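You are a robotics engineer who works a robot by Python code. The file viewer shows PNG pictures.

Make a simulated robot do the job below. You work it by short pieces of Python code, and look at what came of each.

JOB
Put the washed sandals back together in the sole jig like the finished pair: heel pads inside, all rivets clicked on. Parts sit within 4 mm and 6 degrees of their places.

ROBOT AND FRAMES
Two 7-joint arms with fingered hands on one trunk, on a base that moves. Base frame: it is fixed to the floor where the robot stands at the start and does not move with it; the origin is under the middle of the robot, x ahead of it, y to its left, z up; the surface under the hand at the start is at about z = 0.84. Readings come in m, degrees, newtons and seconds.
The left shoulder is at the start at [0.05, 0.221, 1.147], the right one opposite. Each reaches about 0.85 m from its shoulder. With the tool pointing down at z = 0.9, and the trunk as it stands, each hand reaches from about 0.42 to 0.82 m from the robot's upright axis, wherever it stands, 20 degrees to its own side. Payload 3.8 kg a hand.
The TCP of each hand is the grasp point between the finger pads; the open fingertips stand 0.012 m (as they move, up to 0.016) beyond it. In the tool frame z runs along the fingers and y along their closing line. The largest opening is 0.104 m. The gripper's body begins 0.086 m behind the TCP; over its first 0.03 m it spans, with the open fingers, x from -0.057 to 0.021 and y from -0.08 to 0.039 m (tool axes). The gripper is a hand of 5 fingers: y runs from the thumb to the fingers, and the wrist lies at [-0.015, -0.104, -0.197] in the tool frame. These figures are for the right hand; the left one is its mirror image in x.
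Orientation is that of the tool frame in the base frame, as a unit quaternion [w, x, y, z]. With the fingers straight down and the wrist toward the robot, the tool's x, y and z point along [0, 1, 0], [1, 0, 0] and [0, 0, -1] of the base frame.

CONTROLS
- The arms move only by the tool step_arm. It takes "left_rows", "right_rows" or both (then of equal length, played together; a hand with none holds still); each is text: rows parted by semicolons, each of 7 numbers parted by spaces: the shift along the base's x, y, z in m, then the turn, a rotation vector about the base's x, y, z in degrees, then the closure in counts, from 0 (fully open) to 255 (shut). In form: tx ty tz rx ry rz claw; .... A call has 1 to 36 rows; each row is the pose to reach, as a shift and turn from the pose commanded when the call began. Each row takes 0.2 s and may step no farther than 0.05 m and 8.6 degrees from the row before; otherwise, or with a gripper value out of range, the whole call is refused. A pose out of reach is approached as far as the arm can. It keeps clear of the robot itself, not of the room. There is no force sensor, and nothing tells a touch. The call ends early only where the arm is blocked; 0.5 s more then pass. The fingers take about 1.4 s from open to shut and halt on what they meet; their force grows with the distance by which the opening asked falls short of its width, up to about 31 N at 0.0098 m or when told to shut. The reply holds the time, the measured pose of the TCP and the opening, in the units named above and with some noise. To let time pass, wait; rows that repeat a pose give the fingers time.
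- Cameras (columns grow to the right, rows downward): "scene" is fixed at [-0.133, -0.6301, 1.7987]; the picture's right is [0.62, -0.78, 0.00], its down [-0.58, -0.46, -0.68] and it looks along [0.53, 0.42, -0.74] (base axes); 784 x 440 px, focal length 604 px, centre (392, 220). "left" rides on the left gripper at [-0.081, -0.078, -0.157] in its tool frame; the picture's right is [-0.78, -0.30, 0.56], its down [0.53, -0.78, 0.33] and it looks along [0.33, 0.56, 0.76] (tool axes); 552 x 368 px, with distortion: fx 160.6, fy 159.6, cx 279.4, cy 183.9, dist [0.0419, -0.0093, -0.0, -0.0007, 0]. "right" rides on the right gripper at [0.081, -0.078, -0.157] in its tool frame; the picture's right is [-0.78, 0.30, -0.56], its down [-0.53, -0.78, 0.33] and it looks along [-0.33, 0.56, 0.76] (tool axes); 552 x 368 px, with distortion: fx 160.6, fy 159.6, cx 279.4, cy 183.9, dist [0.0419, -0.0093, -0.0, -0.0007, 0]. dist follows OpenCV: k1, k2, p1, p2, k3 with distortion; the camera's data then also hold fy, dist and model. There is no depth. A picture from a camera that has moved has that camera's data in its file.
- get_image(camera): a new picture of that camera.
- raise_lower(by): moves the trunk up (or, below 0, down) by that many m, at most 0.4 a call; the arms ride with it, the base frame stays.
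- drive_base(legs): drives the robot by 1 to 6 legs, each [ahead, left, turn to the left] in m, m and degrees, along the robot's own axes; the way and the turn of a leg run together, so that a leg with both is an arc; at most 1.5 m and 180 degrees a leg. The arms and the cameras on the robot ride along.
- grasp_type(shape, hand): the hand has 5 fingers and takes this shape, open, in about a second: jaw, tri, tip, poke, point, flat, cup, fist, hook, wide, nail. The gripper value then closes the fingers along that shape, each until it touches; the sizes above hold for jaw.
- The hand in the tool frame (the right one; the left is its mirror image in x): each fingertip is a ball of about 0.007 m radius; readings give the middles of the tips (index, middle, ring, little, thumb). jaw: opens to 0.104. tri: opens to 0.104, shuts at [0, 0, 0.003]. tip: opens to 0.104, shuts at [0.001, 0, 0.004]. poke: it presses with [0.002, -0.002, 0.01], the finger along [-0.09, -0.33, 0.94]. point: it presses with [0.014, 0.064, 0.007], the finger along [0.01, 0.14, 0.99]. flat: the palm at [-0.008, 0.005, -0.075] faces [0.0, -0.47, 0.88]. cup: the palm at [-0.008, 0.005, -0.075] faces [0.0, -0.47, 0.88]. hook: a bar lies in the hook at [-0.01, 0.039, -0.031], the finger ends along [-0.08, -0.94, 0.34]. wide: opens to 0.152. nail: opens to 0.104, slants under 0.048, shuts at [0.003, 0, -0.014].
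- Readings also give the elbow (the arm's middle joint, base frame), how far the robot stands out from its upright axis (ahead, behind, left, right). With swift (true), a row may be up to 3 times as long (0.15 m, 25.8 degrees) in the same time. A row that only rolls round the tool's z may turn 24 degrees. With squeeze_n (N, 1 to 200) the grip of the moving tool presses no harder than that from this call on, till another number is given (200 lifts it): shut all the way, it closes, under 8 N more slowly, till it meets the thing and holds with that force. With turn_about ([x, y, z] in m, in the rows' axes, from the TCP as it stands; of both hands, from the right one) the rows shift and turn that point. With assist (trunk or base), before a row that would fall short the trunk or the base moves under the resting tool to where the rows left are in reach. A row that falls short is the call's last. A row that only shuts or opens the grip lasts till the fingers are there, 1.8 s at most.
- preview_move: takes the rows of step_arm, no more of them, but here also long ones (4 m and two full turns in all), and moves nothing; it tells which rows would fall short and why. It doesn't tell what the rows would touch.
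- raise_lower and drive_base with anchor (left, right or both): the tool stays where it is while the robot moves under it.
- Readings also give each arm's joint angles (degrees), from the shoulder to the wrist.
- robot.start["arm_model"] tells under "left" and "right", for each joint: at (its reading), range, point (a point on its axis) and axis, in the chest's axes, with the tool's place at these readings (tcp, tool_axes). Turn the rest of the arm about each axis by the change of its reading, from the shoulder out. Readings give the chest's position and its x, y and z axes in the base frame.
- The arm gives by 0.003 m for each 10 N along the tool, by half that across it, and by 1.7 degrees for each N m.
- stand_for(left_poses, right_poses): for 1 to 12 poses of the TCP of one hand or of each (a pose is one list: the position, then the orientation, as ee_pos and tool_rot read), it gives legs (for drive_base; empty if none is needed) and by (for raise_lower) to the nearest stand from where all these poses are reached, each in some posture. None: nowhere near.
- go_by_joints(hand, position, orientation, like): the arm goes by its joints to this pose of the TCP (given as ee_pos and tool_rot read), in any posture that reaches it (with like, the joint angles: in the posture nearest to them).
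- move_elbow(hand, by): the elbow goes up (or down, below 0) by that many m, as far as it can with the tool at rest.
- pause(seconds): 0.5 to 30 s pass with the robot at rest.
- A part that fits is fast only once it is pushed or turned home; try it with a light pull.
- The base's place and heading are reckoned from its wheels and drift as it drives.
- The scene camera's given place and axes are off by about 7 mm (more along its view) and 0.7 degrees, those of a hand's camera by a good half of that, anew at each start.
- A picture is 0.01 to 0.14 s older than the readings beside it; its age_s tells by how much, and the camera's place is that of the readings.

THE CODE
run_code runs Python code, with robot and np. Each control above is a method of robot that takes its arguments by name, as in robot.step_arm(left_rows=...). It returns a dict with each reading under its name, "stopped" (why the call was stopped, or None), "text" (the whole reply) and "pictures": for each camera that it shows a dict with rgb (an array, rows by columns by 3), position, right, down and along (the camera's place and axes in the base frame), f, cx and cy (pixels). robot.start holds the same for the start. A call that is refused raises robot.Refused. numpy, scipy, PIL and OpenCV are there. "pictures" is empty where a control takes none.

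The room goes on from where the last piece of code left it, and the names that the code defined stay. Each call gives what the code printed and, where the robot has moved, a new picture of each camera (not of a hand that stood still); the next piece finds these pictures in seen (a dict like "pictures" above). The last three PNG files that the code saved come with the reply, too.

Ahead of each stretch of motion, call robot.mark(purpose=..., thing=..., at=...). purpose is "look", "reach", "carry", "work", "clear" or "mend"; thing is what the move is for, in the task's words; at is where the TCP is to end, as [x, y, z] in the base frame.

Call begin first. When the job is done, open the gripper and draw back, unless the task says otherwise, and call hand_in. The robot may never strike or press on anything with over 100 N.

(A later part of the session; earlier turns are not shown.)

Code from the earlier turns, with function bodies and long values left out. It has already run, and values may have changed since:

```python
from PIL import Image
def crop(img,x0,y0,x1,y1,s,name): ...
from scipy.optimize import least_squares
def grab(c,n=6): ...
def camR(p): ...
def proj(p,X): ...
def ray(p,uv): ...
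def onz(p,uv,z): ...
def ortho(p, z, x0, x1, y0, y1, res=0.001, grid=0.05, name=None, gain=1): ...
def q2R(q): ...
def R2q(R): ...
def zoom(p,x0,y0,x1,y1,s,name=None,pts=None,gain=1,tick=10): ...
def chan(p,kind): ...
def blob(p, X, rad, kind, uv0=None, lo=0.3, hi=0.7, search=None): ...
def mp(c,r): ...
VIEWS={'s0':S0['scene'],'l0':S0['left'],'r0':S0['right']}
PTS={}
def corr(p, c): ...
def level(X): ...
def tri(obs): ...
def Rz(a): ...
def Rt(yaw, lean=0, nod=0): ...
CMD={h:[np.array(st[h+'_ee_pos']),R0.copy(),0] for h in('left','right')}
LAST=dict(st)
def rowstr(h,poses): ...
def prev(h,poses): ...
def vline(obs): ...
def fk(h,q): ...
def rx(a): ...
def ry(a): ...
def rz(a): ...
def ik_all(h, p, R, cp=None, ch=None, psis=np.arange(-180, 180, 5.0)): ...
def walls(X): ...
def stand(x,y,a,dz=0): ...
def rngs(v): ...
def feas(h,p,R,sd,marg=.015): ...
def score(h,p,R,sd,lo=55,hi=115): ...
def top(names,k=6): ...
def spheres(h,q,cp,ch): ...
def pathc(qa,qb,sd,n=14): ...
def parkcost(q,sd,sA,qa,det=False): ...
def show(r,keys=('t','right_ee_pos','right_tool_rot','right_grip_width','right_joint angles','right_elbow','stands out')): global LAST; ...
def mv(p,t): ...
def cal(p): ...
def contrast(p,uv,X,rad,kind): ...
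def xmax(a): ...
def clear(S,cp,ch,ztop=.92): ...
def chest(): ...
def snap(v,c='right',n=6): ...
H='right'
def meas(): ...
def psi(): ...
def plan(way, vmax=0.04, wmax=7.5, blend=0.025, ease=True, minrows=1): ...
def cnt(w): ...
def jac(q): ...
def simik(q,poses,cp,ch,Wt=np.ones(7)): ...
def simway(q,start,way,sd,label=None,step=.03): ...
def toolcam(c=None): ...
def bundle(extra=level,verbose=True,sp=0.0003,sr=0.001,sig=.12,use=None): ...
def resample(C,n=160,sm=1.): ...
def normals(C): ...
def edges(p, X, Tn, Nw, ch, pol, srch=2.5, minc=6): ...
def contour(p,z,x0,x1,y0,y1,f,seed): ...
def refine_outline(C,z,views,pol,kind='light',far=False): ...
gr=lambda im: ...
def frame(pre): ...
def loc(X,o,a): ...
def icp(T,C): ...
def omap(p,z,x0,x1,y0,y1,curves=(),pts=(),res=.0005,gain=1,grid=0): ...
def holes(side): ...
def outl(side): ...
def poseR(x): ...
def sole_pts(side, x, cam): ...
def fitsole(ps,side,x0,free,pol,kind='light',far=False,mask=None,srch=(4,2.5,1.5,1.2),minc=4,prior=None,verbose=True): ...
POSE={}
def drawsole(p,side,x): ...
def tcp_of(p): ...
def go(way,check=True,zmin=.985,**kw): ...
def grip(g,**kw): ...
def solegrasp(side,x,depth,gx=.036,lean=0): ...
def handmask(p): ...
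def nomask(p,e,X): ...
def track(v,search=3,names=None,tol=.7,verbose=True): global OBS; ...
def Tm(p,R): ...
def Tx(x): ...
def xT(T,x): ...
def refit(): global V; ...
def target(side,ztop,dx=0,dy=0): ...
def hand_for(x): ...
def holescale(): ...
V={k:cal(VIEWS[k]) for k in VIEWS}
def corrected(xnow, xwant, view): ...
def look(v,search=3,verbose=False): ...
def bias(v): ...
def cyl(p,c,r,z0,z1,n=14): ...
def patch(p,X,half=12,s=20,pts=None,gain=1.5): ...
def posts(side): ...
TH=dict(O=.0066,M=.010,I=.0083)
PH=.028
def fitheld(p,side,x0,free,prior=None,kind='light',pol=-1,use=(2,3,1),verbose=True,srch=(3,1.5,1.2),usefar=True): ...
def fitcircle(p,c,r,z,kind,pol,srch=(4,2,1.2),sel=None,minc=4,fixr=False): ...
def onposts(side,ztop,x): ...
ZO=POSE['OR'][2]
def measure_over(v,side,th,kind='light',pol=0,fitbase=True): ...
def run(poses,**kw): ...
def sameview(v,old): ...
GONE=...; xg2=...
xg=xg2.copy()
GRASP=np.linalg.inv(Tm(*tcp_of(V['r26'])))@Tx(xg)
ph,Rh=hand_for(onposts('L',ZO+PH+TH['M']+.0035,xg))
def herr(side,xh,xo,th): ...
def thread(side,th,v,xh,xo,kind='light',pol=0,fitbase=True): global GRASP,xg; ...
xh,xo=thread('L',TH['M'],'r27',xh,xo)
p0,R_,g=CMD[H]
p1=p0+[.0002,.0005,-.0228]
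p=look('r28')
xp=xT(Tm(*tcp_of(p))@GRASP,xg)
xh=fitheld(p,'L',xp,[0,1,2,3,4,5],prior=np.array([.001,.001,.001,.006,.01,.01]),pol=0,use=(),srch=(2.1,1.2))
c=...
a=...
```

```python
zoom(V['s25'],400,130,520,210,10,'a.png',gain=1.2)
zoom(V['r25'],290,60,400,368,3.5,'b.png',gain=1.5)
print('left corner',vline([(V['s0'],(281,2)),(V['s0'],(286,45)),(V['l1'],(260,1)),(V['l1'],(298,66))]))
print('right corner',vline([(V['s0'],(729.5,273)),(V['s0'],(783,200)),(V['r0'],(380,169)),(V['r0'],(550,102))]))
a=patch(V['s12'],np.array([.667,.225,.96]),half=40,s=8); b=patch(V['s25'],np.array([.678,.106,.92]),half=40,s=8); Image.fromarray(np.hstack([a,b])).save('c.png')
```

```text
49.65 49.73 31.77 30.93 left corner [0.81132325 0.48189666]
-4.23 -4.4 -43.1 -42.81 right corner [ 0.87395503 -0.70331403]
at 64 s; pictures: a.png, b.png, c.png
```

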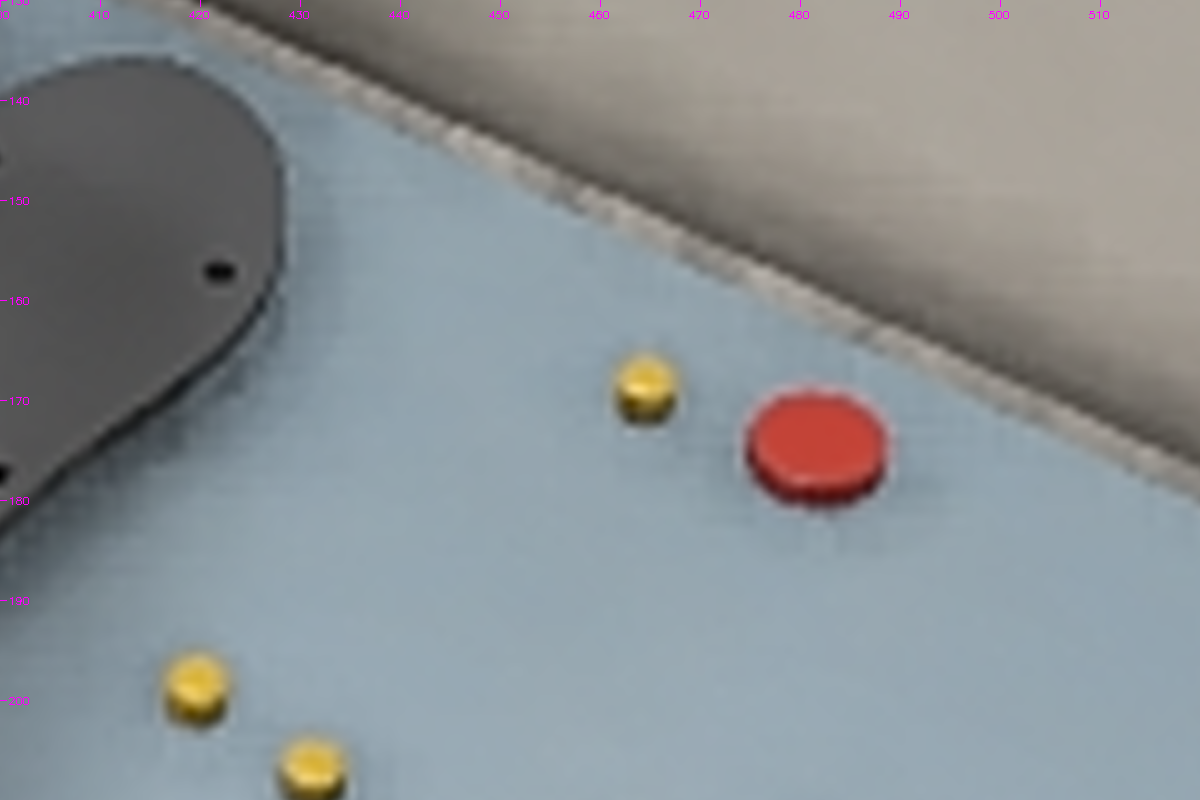

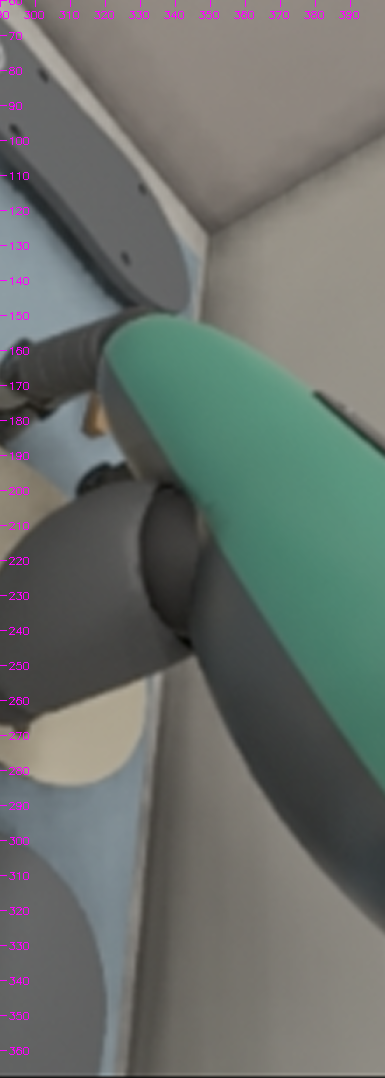

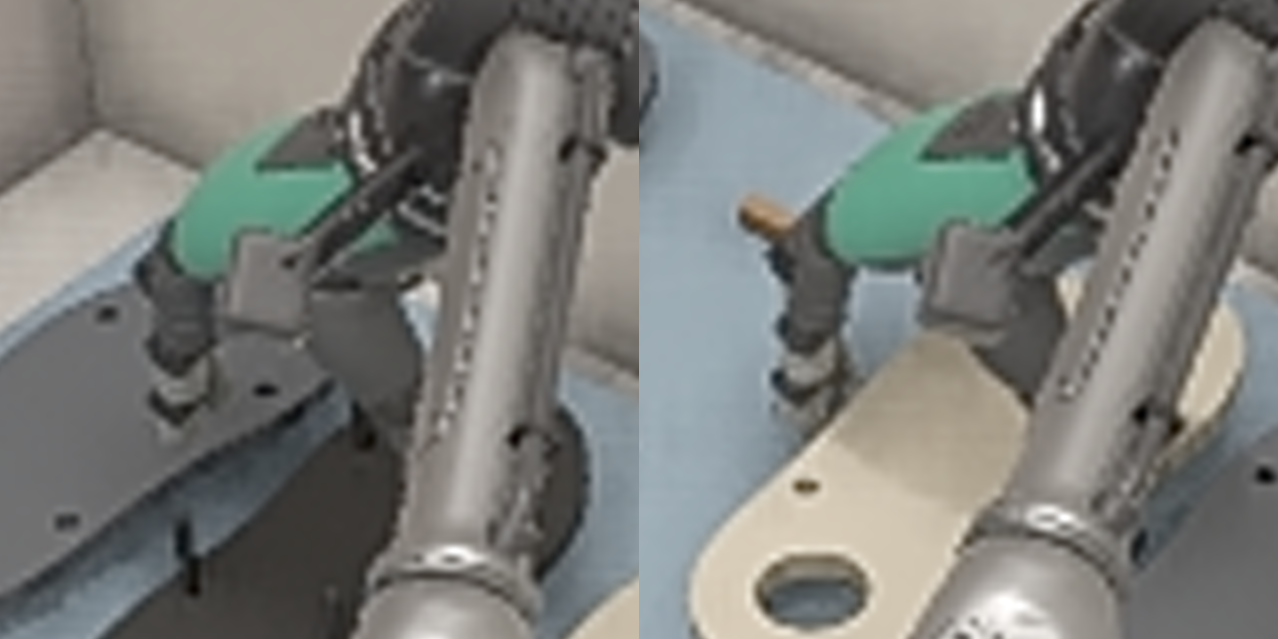

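```python
print(onz(V['s25'],(480,158.3),.849).round(3))
ZM=.851
xm=xh.copy(); POSE['ML']=xm; 
POSE['MR']=fitsole([V['s25']],'R',np.r_[.382,-.1975,ZO+TH['M'],POSE['OR'][3],0,0,TH['M'],0],[0,1,3],-1,far=True,srch=(1.5,1.2))
cR,n_,e_=fitcircle(V['s25'],POSE['MR'][:3]+rz(POSE['MR'][3])@[-.034,.0005,0],.0167,ZO+TH['M'],'light',1,srch=(1.5,1.2)); print(cR,n_,e_)
cR2,n_,e_=fitcircle(V['r24'],cR,.0167,ZO+TH['M'],'light',1,srch=(1.5,1.2)); print(cR2,n_,e_)
cL,n_,e_=fitcircle(V['r29'],xm[:3]+rz(xm[3])@[-.034,-.0005,0],.0167,ZO+TH['M'],'light',1); print(cL,n_,e_)
sd=chest()
for y2,yR,y1,yL in((55,105,5,80),(60,112,10,75),(50,98,15,85)):
    q=LAST['right_joint angles']; cur=(CMD[H][0],CMD[H][1]); print(y2,yR,y1,yL)
    for n,xy,z,yw in(('pad2',PTS['pad2'][:2],.864,y2),('heelR',cR[:2],.888,yR),('pad1',PTS['pad1'][:2],.864,y1),('heelL',cL[:2],.888,yL),('IR',(.683,-.005),.87,92),('JR',(.42,-.196),.885,92)):
        R2=Rt(yw); way=[((*cur[0][:2],.925),cur[1]),((*xy,.925),R2),((*xy,z),R2)]
        q=simway(q,cur,way,sd,n); cur=(np.array(way[-1][0]),R2)
```

```text
[ 0.833 -0.13   0.849]
R [ 0.3824 -0.1964  0.875 ] yaw/roll/pitch [2.7 0.  0. ] t,grow [10.  0.] n [79] med px 0.05 sd [0.1 0.1 1.3]
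[ 0.34876801 -0.19764405  0.01651376] 48 0.04431952920373769
[ 0.34781378 -0.19843258  0.01664074] 48 0.04975780394334909
[ 0.34114475 -0.07207169  0.01675074] 48 0.05083445920103519
55 105 5 80
pad2     elbow zmin 1.093 ymin -0.34 end [ 0.19 -0.33  1.09] margin 9 (j2) q [ 92. 121. -94.  51. 140. -79. -87.]
heelR    elbow zmin 1.098 ymin -0.34 end [ 0.07 -0.34  1.12] margin 1 (j2) q [ 91. 146. -86. 114. 135. -86. -96.]
pad1     elbow zmin 1.029 ymin -0.34 end [ 0.35 -0.17  1.03] margin 1 (j2) q [ 67.  71. -23.  36.  60. -62.  -5.]
heelL    elbow zmin 1.034 ymin -0.33 end [ 0.06 -0.33  1.16] margin -3 (j2) q [ 83. 149. -81. 138. 134. -54. -61.]
IR       elbow zmin 1.048 ymin -0.33 end [ 0.37 -0.11  1.05] margin -3 (j2) q [ 88.  62. -46.  26.  97. -93. -84.]
JR       elbow zmin 1.053 ymin -0.32 end [ 0.12 -0.32  1.17] margin 8 (j2) q [ 73. 138. -82. 104. 148. -71. -95.]
60 112 10 75
pad2     elbow zmin 1.090 ymin -0.34 end [ 0.2  -0.32  1.09] margin 10 (j2) q [ 92. 118. -94.  47. 140. -83. -92.]
heelR    elbow zmin 1.095 ymin -0.34 end [ 0.08 -0.34  1.12] margin 3 (j2) q [  91.  143.  -86.  113.  135.  -89. -100.]
pad1     elbow zmin 1.037 ymin -0.34 end [ 0.35 -0.17  1.04] margin 3 (j2) q [ 73.  71. -31.  32.  67. -60. -13.]
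heelL    elbow zmin 1.043 ymin -0.33 end [ 0.05 -0.33  1.16] margin -5 (j2) q [ 84. 151. -81. 139. 132. -51. -56.]
IR       elbow zmin 1.048 ymin -0.33 end [ 0.37 -0.11  1.05] margin -5 (j2) q [ 88.  62. -47.  26.  98. -93. -84.]
JR       elbow zmin 1.054 ymin -0.33 end [ 0.12 -0.33  1.17] margin 9 (j2) q [ 74. 138. -83. 104. 147. -72. -94.]
50 98 15 85
pad2     elbow zmin 1.096 ymin -0.34 end [ 0.17 -0.33  1.1 ] margin 9 (j2) q [ 92. 124. -94.  56. 140. -75. -81.]
heelR    elbow zmin 1.102 ymin -0.34 end [ 0.05 -0.34  1.12] margin -2 (j2) q [ 91. 148. -86. 115. 135. -82. -91.]
pad1     elbow zmin 1.042 ymin -0.34 end [ 0.36 -0.16  1.04] margin -2 (j2) q [ 78.  69. -29.  25.  66. -62. -23.]
heelL    elbow zmin 1.048 ymin -0.33 end [ 0.07 -0.33  1.17] margin -2 (j2) q [ 80. 148. -80. 136. 137. -55. -67.]
IR       elbow zmin 1.046 ymin -0.33 end [ 0.37 -0.11  1.05] margin -2 (j2) q [ 87.  61. -42.  26.  93. -94. -84.]
JR       elbow zmin 1.048 ymin -0.32 end [ 0.13 -0.32  1.19] margin 8 (j2) q [ 69. 138. -82. 104. 151. -70. -98.]
at 64 s; pictures: none, as the robot has not moved
```

```python
def cylsil(p,c,r,z0,z1,R=np.eye(3),n=48):
    # silhouette samples of an upright cylinder
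    a=np.linspace(0,2*np.pi,n,endpoint=False); N=np.stack([np.cos(a),np.sin(a),0*a],1)@R.T; T=np.cross(R[:,2],N); X=np.r_[c[0],c[1],z1]+N*r
    near=((p['position']-X)*N).sum(1)>0
    return X-np.outer(near,R[:,2])*(z1-z0),T,N,near
def fitcyl(ps,x0,free,kind,pol=-1,srch=(3,1.8,1.2),minc=8,verbose=True,mask=nomask,prior=None):
    # x: cx cy ztop r h
    x=np.array(x0,float); free=list(free)
    for sr in srch:
        D=[]
        for p in ps:
            X,T,N,near=cylsil(p,x,x[3],x[2]-x[4],x[2]); e,n,ok,g=edges(p,X,T,N,chan(p,kind),pol,sr,minc)
            if mask: ok&=mask(p,e,X)
            D.append((e,n,ok,near))
        def f(v):
            y=x.copy(); y[free]=v; r=[]
            for p,(e,n,ok,near) in zip(ps,D):
                X=cylsil(p,y,y[3],y[2],y[2])[0]; X[:,2]-=near*y[4]; r.append(((proj(p,X)-e)*n).sum(1)[ok]/.2)
            if prior is not None: r.append((v-np.array(x0)[free])/prior)
            return np.concatenate(r)
        s=least_squares(f,x[free],loss='cauchy',x_scale=1e-3); x[free]=s.x
    if verbose: print('cyl',x.round(4),'n',[int(d[2].sum()) for d in D],'med',(np.median(np.abs(s.fun))*.2).round(2))
    return x
Rp=Rt(60); pp=np.r_[PTS['pad2'][:2],.8635]
robot.mark(purpose='reach',thing='heel pad',at=pp.round(3).tolist())
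p0,R_,g=CMD[H]
r=go([(p0+[0,0,.05],R_,g,.03),((pp[0]-.01,pp[1]+.02,.93),Rp,cnt(.048)),(pp+[0,0,.022],Rp,cnt(.048),.025)]); print(r['right_fingertips'])
look('r30',verbose=True); V['s30']=cal(snap('s30','scene'))
xp2=fitcyl([V['r30'],V['s25']],[*PTS['pad2'][:2],.8605,.0155,.0095],[0,1,2,3,4],'red')
zoom(V['r30'],200,130,360,290,7,'a.png',gain=1.3,pts=cyl(V['r30'],xp2,xp2[3],xp2[2]-xp2[4],xp2[2]))
Image.fromarray(patch(V['s30'],pp+[0,0,.08],half=50,s=10)).save('b.png')
```

```text
t 67.3 stop None pos [ 0.5181 -0.399   0.8873] err [1.6 1.  1.8] rot [-0.33  0.09  0.2 ] w 0.0479 psi 101.8 elbow [0.2001, -0.3185, 1.0947] q [90.1, 118.8, -88.1, 46.5, 138.4, -86.2, -89.7]
[[0.009, 0.0311, 0.0039], [-0.0094, 0.0308, 0.0044], [-0.0249, -0.0072, -0.055], [-0.0362, -0.0084, -0.0622], [0.0003, -0.0306, 0.0033]]
r30 9 ['IR_FR', 'IR_C', 'pL_T', 'pR_RR', 'r2', 'r3', 'r4', 'r5', 'pad1'] [-0.8 -0.4 -0.2  3.6  1.3  0.7]
cyl [ 0.5138 -0.4017  0.8638  0.0146  0.0067] n [34, 48] med 0.14
at 67 s; pictures: scene, right, a.png, b.png
```

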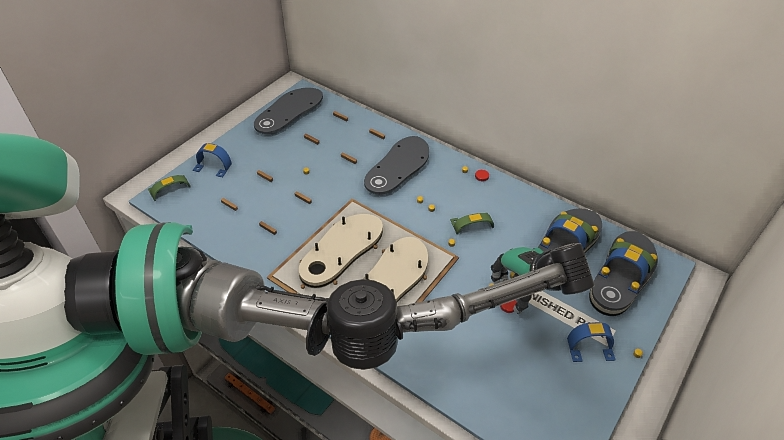

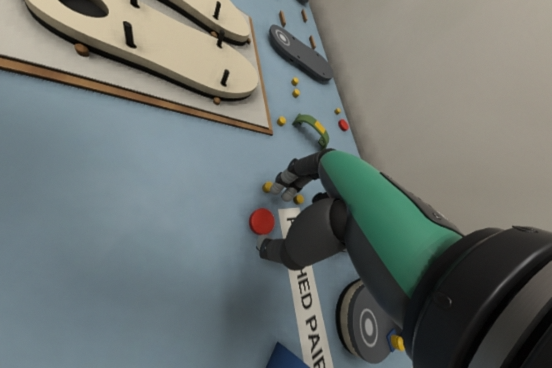

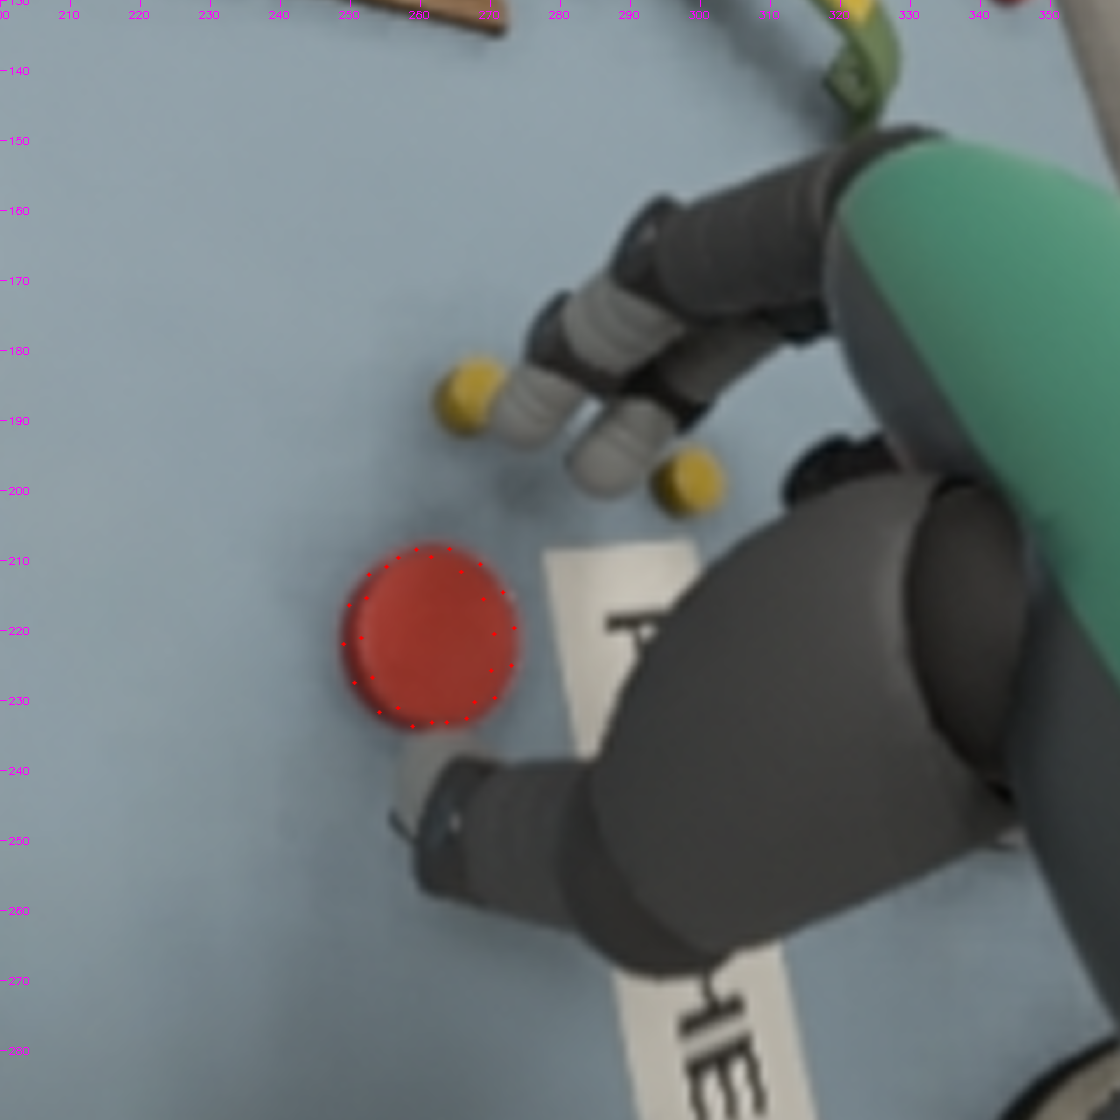

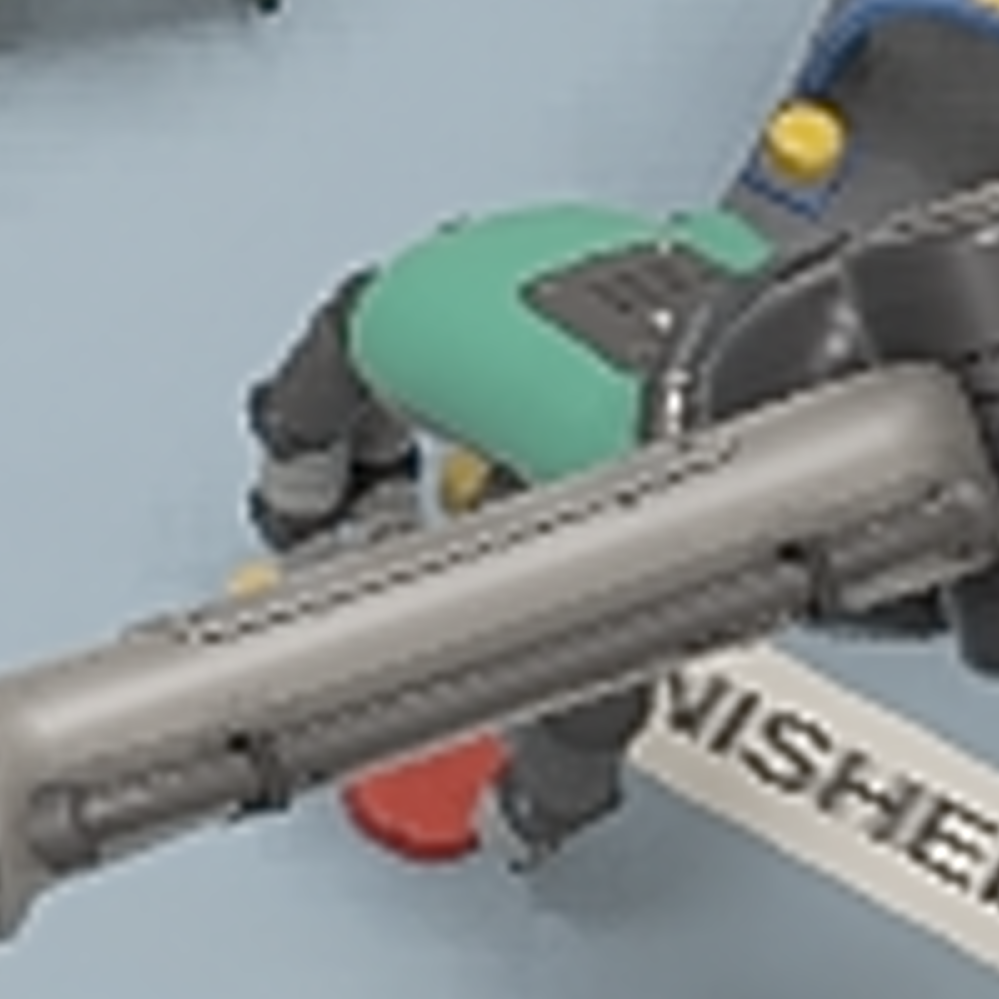

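```python
xp2=fitcyl([V['r30']],[*PTS['pad2'][:2],.8605,.015,.0085],[0,1,3],'red'); t=tcp_of(V['r30'])[0]; print(t.round(4))
p1=CMD[H][0]+(np.r_[xp2[:2],.8635]-t)
r=go([(p1+[0,0,.01],Rp,cnt(.042),.012),(p1,Rp,cnt(.042),.01)])
GONE|={'pad2'}
r=grip(255,squeeze_n=8); print(r['right_fingertips'])
look('r31',verbose=True); t,R=tcp_of(V['r31']); print(t.round(4),(np.array(r['right_fingertips'])@R.T+t).round(4))
xq=fitcyl([V['r31']],xp2,[0,1,3],'red')
zoom(V['r31'],230,160,320,260,11,'a.png',gain=1.3,pts=cyl(V['r31'],xq,xq[3],xq[2]-xq[4],xq[2]))
```

```text
cyl [ 0.5163 -0.4015  0.8605  0.0146  0.0085] n [34] med 0.09
[ 0.5161 -0.3994  0.8868]
t 68.5 stop None pos [ 0.5189 -0.4022  0.8646] err [ 2.2 -0.1  2.4] rot [-0.33  0.09  0.2 ] w 0.0427 psi 103.0 elbow [0.2055, -0.318, 1.0864] q [93.3, 117.6, -92.9, 45.0, 138.9, -84.8, -91.8]
t 69.8 stop None pos [ 0.5191 -0.4018  0.8645] err [2.4 0.3 2.3] rot [-0.33  0.09  0.2 ] w 0.0262 psi 103.0 elbow [0.2055, -0.318, 1.0864] q [93.3, 117.6, -92.9, 45.1, 138.8, -84.8, -91.7]
[[0.0096, 0.0196, 0.0035], [-0.0087, 0.0181, 0.004], [-0.0249, -0.0072, -0.055], [-0.0357, -0.0077, -0.0624], [0.0002, -0.0246, 0.0029]]
r31 8 ['IR_FR', 'IR_C', 'pL_T', 'r2', 'r3', 'r4', 'r7', 'pad1'] [-0.2  0.8 -0.9  3.2 -1.6 -1.7]
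[ 0.5177 -0.4023  0.8645] [[ 0.519  -0.3805  0.8609]
 [ 0.5342 -0.3909  0.8604]
 [ 0.5357 -0.4206  0.9196]
 [ 0.5449 -0.4264  0.927 ]
 [ 0.5053 -0.4236  0.8617]]
cyl [ 0.5173 -0.402   0.8605  0.0151  0.0085] n [16] med 0.06
at 70 s; pictures: scene, right, a.png
```

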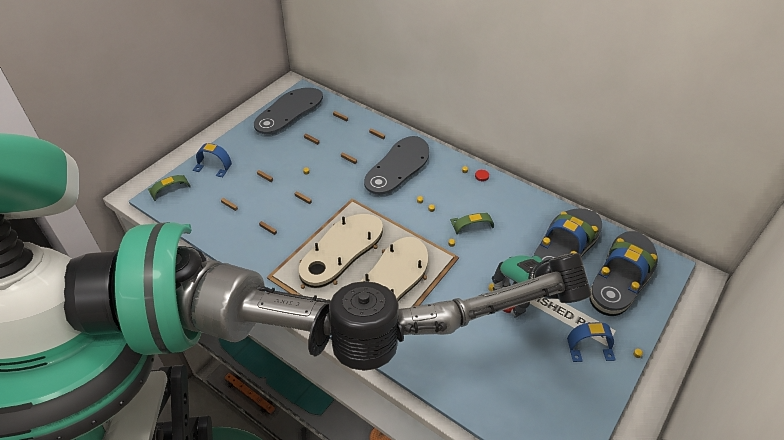

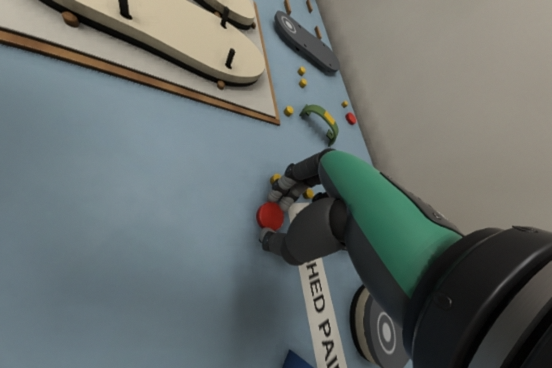

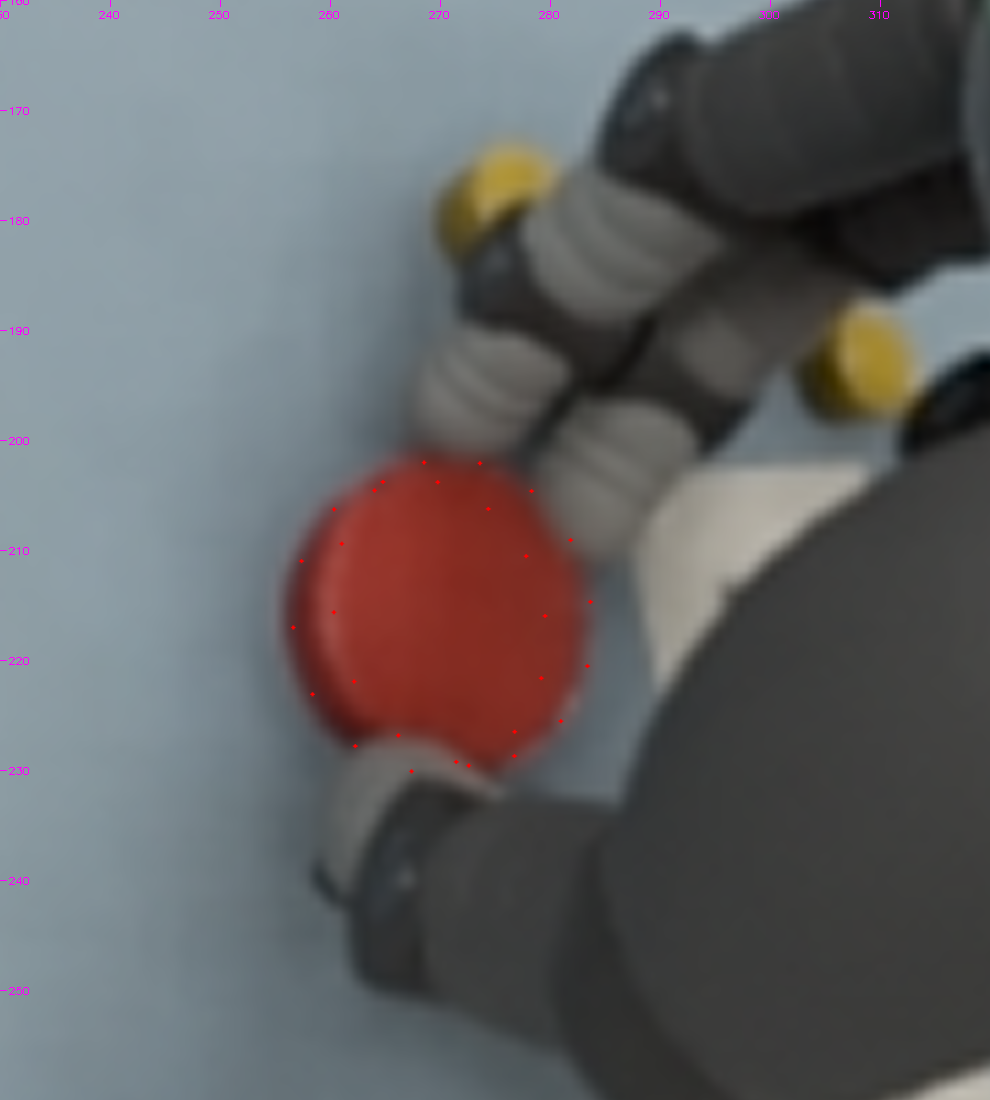

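```python
def redpix(p,kind='red',box=(245,190,295,240),th=50):
    c=chan(p,kind)[box[1]:box[3],box[0]:box[2]]; w=np.clip((c-th)/20,0,1); Y,X=np.mgrid[box[1]:box[3],box[0]:box[2]]
    return np.array([(w*X).sum(),(w*Y).sum()])/max(w.sum(),1e-6),w.sum()
ref=redpix(V['r31']); t,R=tcp_of(V['r31']); HOLD=R.T@(xq[:3]-t); print(ref,HOLD)
Rh=Rt(115); cR=(cR+cR2)/2; ZMID=ZO+TH['M']
ph=np.r_[cR[:2],ZMID+.0095+.004]-Rh@HOLD
robot.mark(purpose='carry',thing='heel pad into the right midsole',at=(ph-[0,0,.004]).round(3).tolist())
p0,R_,g=CMD[H]
r=go([(p0+[0,0,.02],R_,255,.01)],ease=False)
now=redpix(r['pictures']['right']); print(now)
assert np.linalg.norm(now[0]-ref[0])<2.5
r=go([(p0+[-.01,.01,.055],R_,255),((*ph[:2],.92),Rh,255),(ph-[.001,0,0],Rh,255,.012)])
look('r32',verbose=True); print(redpix(V['r32'])); t,R=tcp_of(V['r32']); c=t+R@HOLD; print('pad pred',c.round(4))
xq2=fitcyl([V['r32']],np.r_[c,.0151,.0085],[0,1],'red')
print('off',(xq2[:2]-cR[:2]).round(4),'gap',xq2[2]-.0095-ZMID)
zoom(V['r32'],215,160,325,265,10,'a.png',gain=1.2,pts=np.vstack([cyl(V['r32'],xq2,xq2[3],xq2[2]-xq2[4],xq2[2]),cyl(V['r32'],cR,.0167,ZMID,ZMID,30)]))
```

```text
(array([270.00715388, 215.58303656]), np.float32(561.6855)) [4.91904206e-04 3.68256629e-05 3.97283496e-03]
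t 70.7 stop None pos [ 0.5182 -0.4022  0.8832] err [ 1.5 -0.1  1. ] rot [-0.3  0.2  0.2] w 0.0225 psi 101.4 elbow [0.2047, -0.3151, 1.0925] q [91.1, 118.0, -88.7, 44.9, 137.8, -86.7, -90.4]
Traceback (most recent call last):
  File "code66", line 11, in <module>
    now=redpix(r['pictures']['right']); print(now)
               ~~~~~~~~~~~~~^^^^^^^^^
KeyError: 'right'
at 71 s; pictures: scene, right
```

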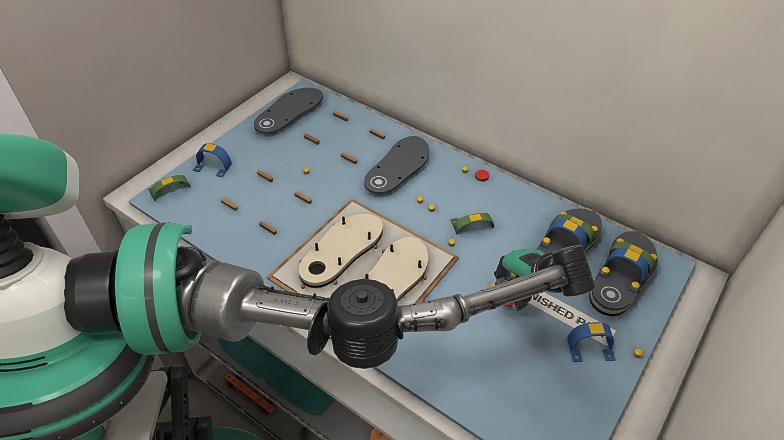

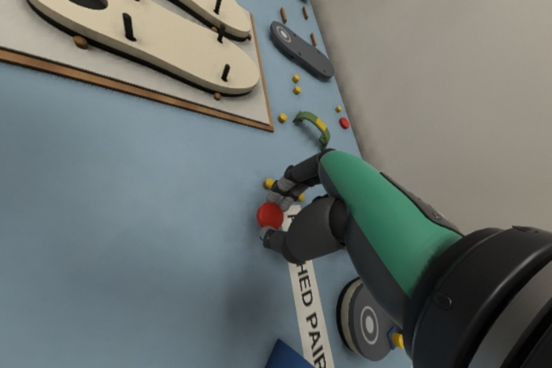

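```python
look('r32'); print(redpix(V['r32']),LAST['right_fingertips'])
t,R=tcp_of(V['r32']); c=t+R@HOLD
xq2=fitcyl([V['r32']],np.r_[c,.0151,.0085],[0,1],'red'); print(c.round(4))
zoom(V['r32'],230,160,320,260,11,'a.png',gain=1.3,pts=cyl(V['r32'],xq2,xq2[3],xq2[2]-xq2[4],xq2[2]))
```

```text
(array([269.84429477, 215.02484034]), np.float32(519.27563)) [[0.009, 0.0184, 0.0032], [-0.0087, 0.0181, 0.004], [-0.0247, -0.007, -0.0614], [-0.036, -0.0078, -0.0678], [-0.0005, -0.0213, 0.0031]]
cyl [ 0.5158 -0.4028  0.8795  0.0151  0.0085] n [15] med 0.07
[ 0.516  -0.4028  0.8795]
at 71 s; pictures: a.png
```

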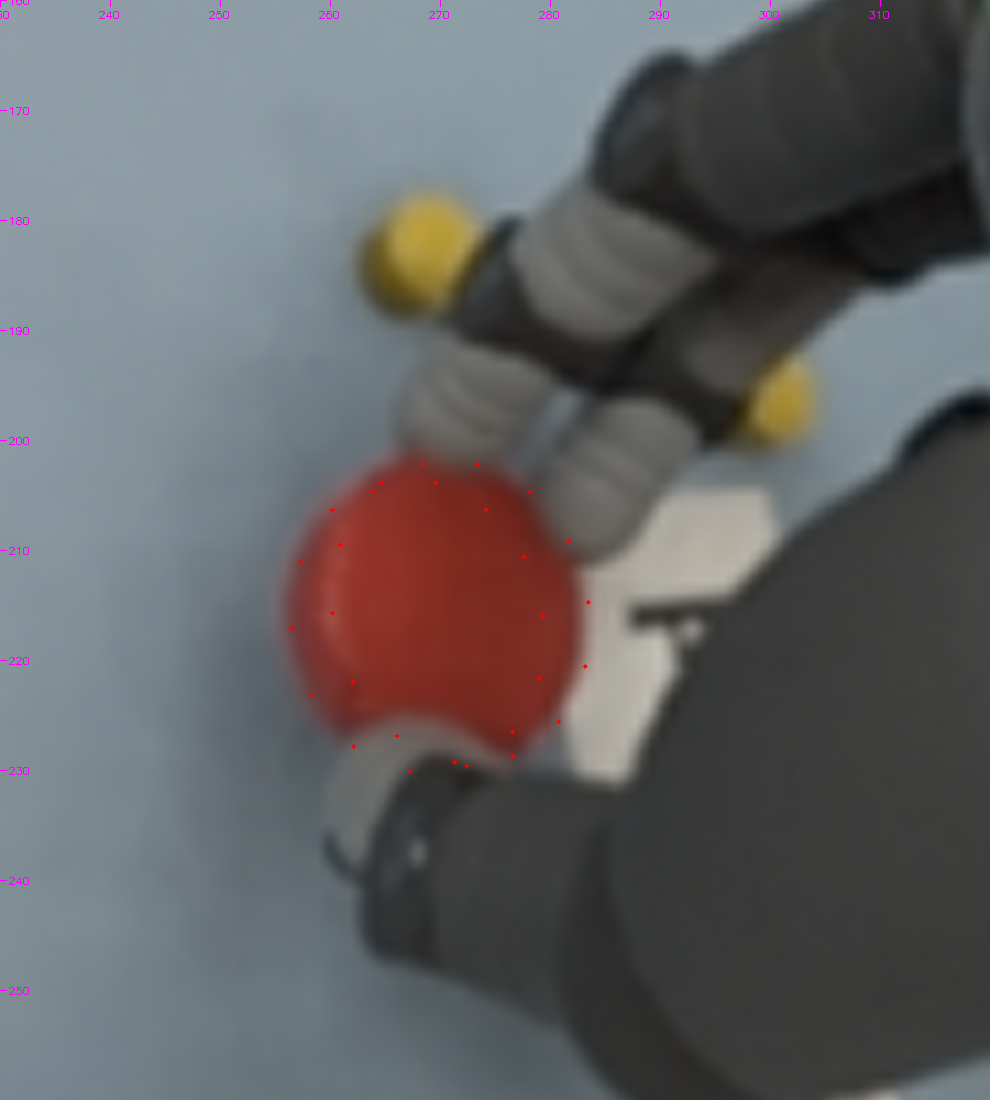

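```python
p0,R_,g=CMD[H]
r=go([(p0+[-.01,.01,.035],R_,255),((*ph[:2],.92),Rh,255),(ph-[.001,0,.0005],Rh,255,.012)]); print(r['right_fingertips'])
look('r33',verbose=True); print(redpix(V['r33'])); t,R=tcp_of(V['r33']); c=t+R@HOLD; print('pad pred',c.round(4))
xq2=fitcyl([V['r33']],np.r_[c,.0151,.0085],[0,1],'red')
print('off',(xq2[:2]-cR[:2]).round(4),'gap',xq2[2]-.0095-ZMID)
zoom(V['r33'],215,160,325,265,10,'a.png',gain=1.2,pts=np.vstack([cyl(V['r33'],xq2,xq2[3],xq2[2]-xq2[4],xq2[2]),cyl(V['r33'],cR,.0167,ZMID,ZMID,30)]))
```

```text
t 73.6 stop None pos [ 0.3496 -0.1986  0.8946] err [ 1.8 -0.7  2.7] rot [-0.17 -0.27 -0.18] w 0.0235 psi 99.4 elbow [0.0833, -0.3408, 1.1174] q [91.1, 142.8, -83.7, 112.0, 134.9, -92.0, -101.2]
[[0.0096, 0.0164, 0.0044], [-0.0087, 0.0156, 0.0039], [-0.0256, -0.0044, -0.0644], [-0.0376, -0.0066, -0.0701], [0.0002, -0.0216, 0.0034]]
r33 5 ['IL_C', 'pL_H', 'pR_FR', 'pR_H', 'r4'] [ 0.9  1.3 -0.5 -1.1  0.7  0.6]
(array([269.19124424, 215.2336706 ]), np.float32(584.7946))
pad pred [ 0.3488 -0.1981  0.8909]
cyl [ 0.3464 -0.1971  0.8909  0.0151  0.0085] n [14] med 0.38
off [-0.0019  0.0009] gap 0.0064150375698257545
at 74 s; pictures: scene, right, a.png
```

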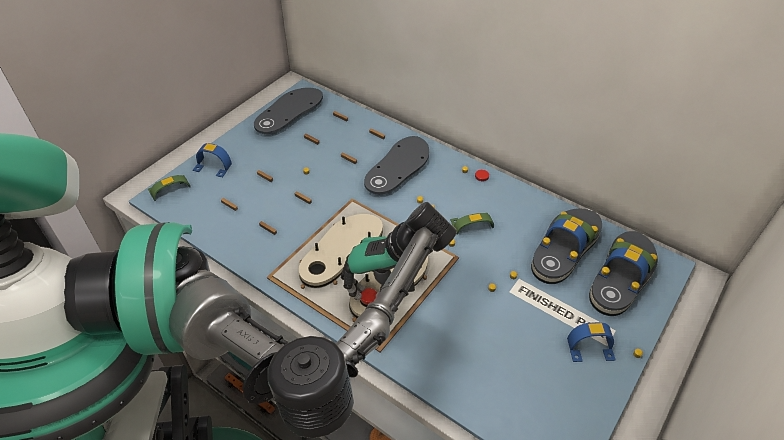

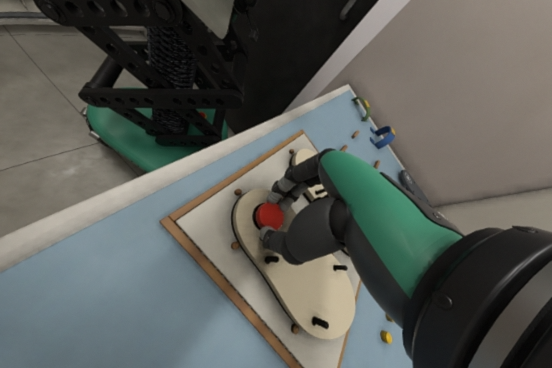

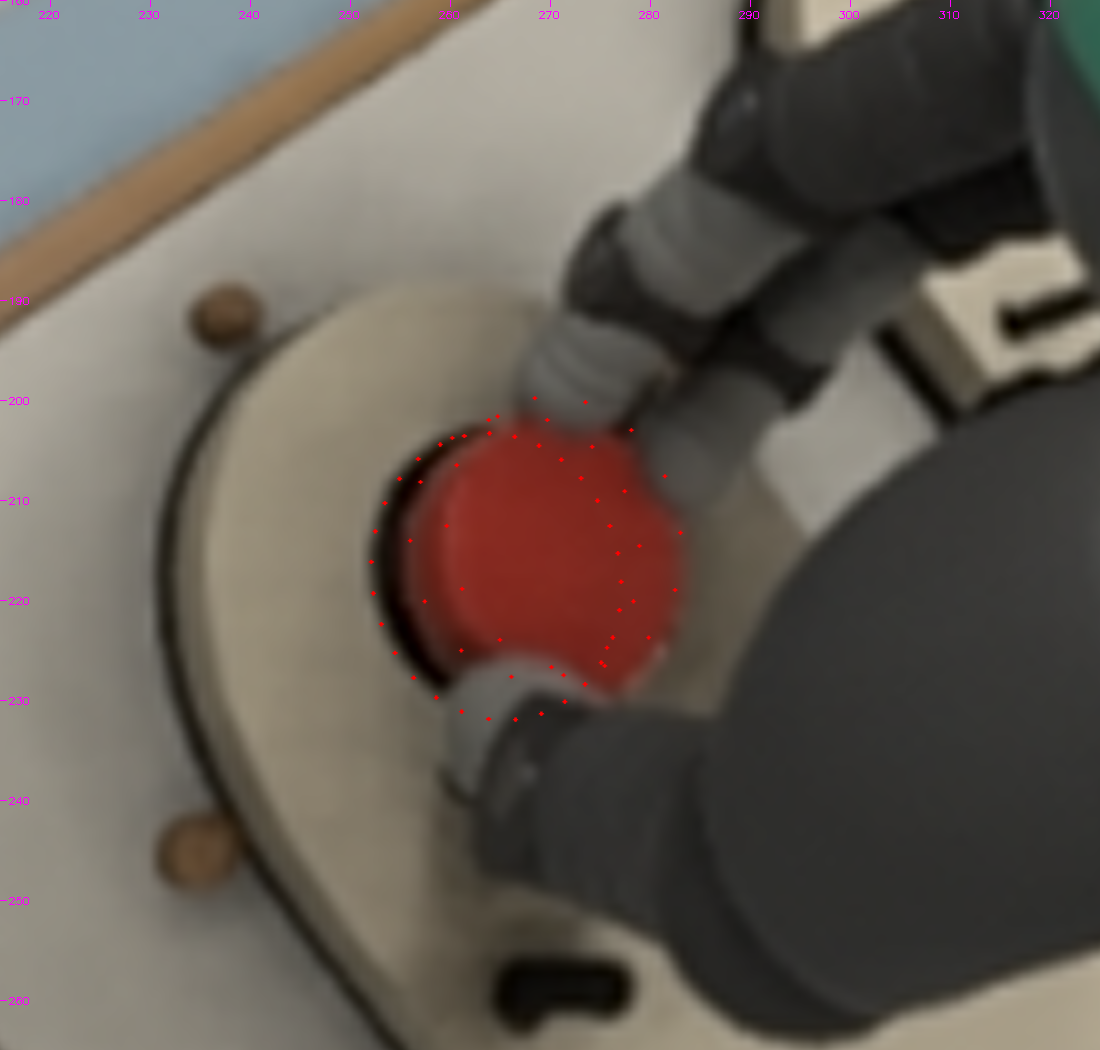

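```python
p0,R_,g=CMD[H]; p1=p0+[-.0004,0,-.0075]
r=run([(p0+[-.0004,0,-.004],R_,255),(p1,R_,255)]); print(r['right_fingertips'])
look('r34'); t,R=tcp_of(V['r34']); c=t+R@HOLD; print('pad pred',c.round(4),'off',(c[:2]-cR[:2]).round(4),'gap',c[2]-.0095-ZMID)
a=zoom(V['r34'],235,180,305,250,10,gain=1.2,pts=cyl(V['r34'],cR,.0167,ZMID,ZMID,30))
if np.linalg.norm(c[:2]-cR[:2])<.0012:
    robot.mark(purpose='clear',thing='heel pad',at=(p1+[0,0,.04]).round(3).tolist())
    r=grip(cnt(.042)); look('r35')
    a=np.hstack([a,zoom(V['r35'],235,180,305,250,10,gain=1.2,pts=cyl(V['r35'],cR,.0167,ZMID,ZMID,30))])
Image.fromarray(a).save('a.png')
```

```text
t 74.4 stop None pos [ 0.3488 -0.1963  0.8905] err [1.4 1.6 6.1] rot [-0.06 -0.25 -0.29] w 0.0238 psi 99.6 elbow [0.0809, -0.3399, 1.1144] q [91.3, 142.6, -84.6, 112.1, 134.5, -91.3, -101.6]
[[0.0079, 0.016, 0.0032], [-0.0093, 0.0157, 0.0033], [-0.0256, -0.0044, -0.0644], [-0.0376, -0.0066, -0.0701], [0.0002, -0.0216, 0.0034]]
pad pred [ 0.3484 -0.1975  0.8861] off [0.0001 0.0006] gap 0.0016067473772674035
t 75.9 stop None pos [ 0.3488 -0.1961  0.8905] err [1.4 1.8 6.1] rot [-0.24 -0.52  0.18] w 0.0495 psi 99.6 elbow [0.081, -0.3399, 1.1143] q [91.3, 142.6, -84.5, 112.3, 134.3, -91.3, -101.7]
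at 76 s; pictures: scene, right, a.png
```

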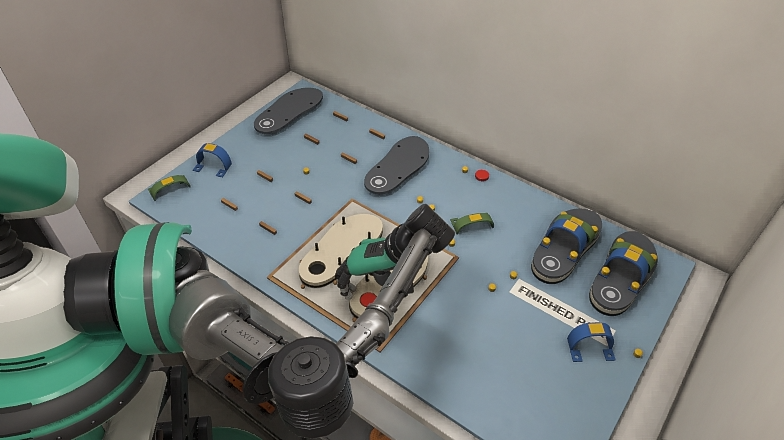

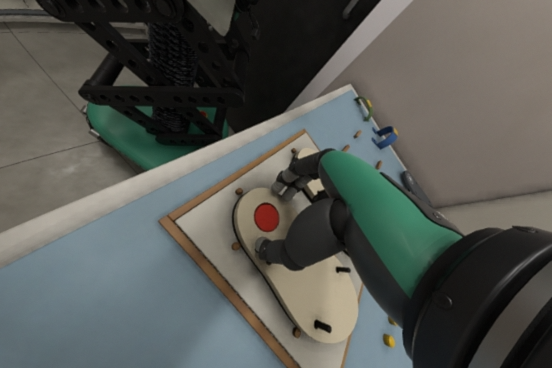

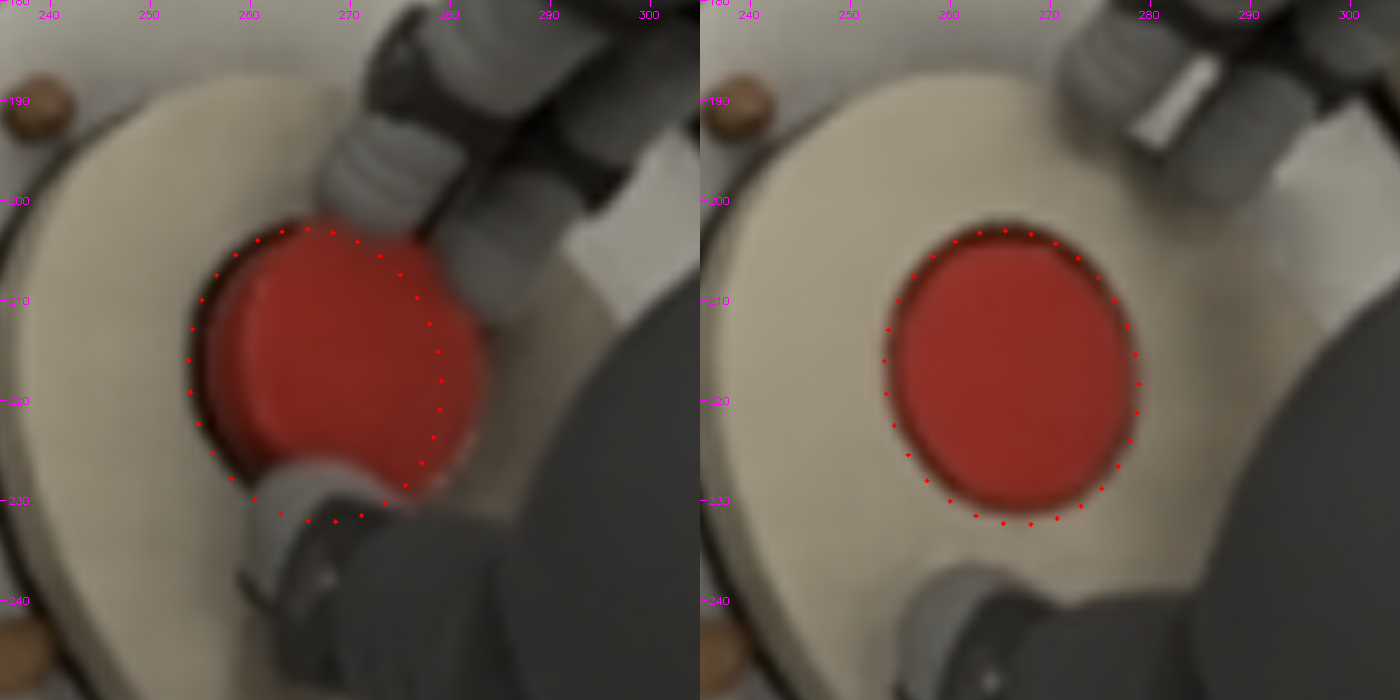

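```python
tc=toolcam()
def onx(uv,x):
    d=ray(tc,np.array(uv,float)); return (tc['position']+d*(x-tc['position'][0])/d[0]).round(4)
for n,uv in dict(PIPcap=(292.5,163),PIPmid=(296,168),PIPouter=(294,158),DIPcap=(278,177),DIPmid=(282,181),MCP=(329,157),MCPouter=(330,148),tip=(275,189)).items(): print(n,onx(uv,.009),onx(uv,.016))
for n,uv in dict(thumbIP=(267,249),thumbcap=(265,247),thumbMP=(292,250),nail=(257,249),ringPIP=(318,198)).items(): print(n,onx(uv,0),onx(uv,.008),onx(uv,-.025))
t,R=tcp_of(V['r30']); u0,v0=proj(V['s30'],pp+[0,0,.08])-50
X,e=tri([(V['r30'],(292.5,163)),(V['s30'],(u0+26.2,v0+40.5))]); print((R.T@(X-t)).round(4),e)
V['s35']=cal(snap('s35','scene')); t,R=tcp_of(V['r35']); T=VIEWS['r35']['tips']@R.T+t; print(T.round(4))
Image.fromarray(patch(V['s35'],t,half=30,s=18,pts=proj(V['s35'],np.vstack([T[[0,1,4]],np.c_[T[[0,1,4],:2],np.full(3,ZMID)]])))).save('a.png')
```

```text
PIPcap [ 0.009   0.0619 -0.0169] [ 0.016   0.0476 -0.0311]
PIPmid [ 0.009   0.0468 -0.0291] [ 0.016   0.0341 -0.0419]
PIPouter [ 0.009   0.0711 -0.0162] [ 0.016   0.0558 -0.0304]
DIPcap [0.009  0.0522 0.0093] [ 0.016   0.039  -0.0077]
DIPmid [ 0.009   0.0384 -0.0066] [ 0.016   0.0266 -0.0219]
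MCP [ 0.009   0.0326 -0.0762] [ 0.016   0.0215 -0.0839]
MCPouter [ 0.009   0.0444 -0.0754] [ 0.016   0.032  -0.0832]
tip [0.009  0.0308 0.0042] [ 0.016   0.0198 -0.0123]
thumbIP [ 0.    -0.037 -0.008] [ 0.008  -0.0405 -0.0232] [-0.025  -0.0261  0.0393]
thumbcap [ 0.     -0.035  -0.0029] [ 0.008  -0.0387 -0.0186] [-0.025  -0.0234  0.0462]
thumbMP [ 0.     -0.0386 -0.0455] [ 0.008  -0.0419 -0.0565] [-0.025  -0.0282 -0.011 ]
nail [ 0.     -0.0365  0.0124] [ 0.008 -0.04  -0.005] [-0.025  -0.0254  0.0668]
ringPIP [ 0.      0.002  -0.0625] [ 0.008  -0.0057 -0.0716] [-0.025   0.0263 -0.0338]
[ 0.0124  0.0551 -0.0236] 0.15036209039732285
[[ 0.3269 -0.1718  0.8856]
 [ 0.344  -0.1649  0.8865]
 [ 0.3737 -0.1913  0.946 ]
 [ 0.3846 -0.1886  0.9531]
 [ 0.3621 -0.2276  0.8868]]
at 76 s; pictures: a.png
```

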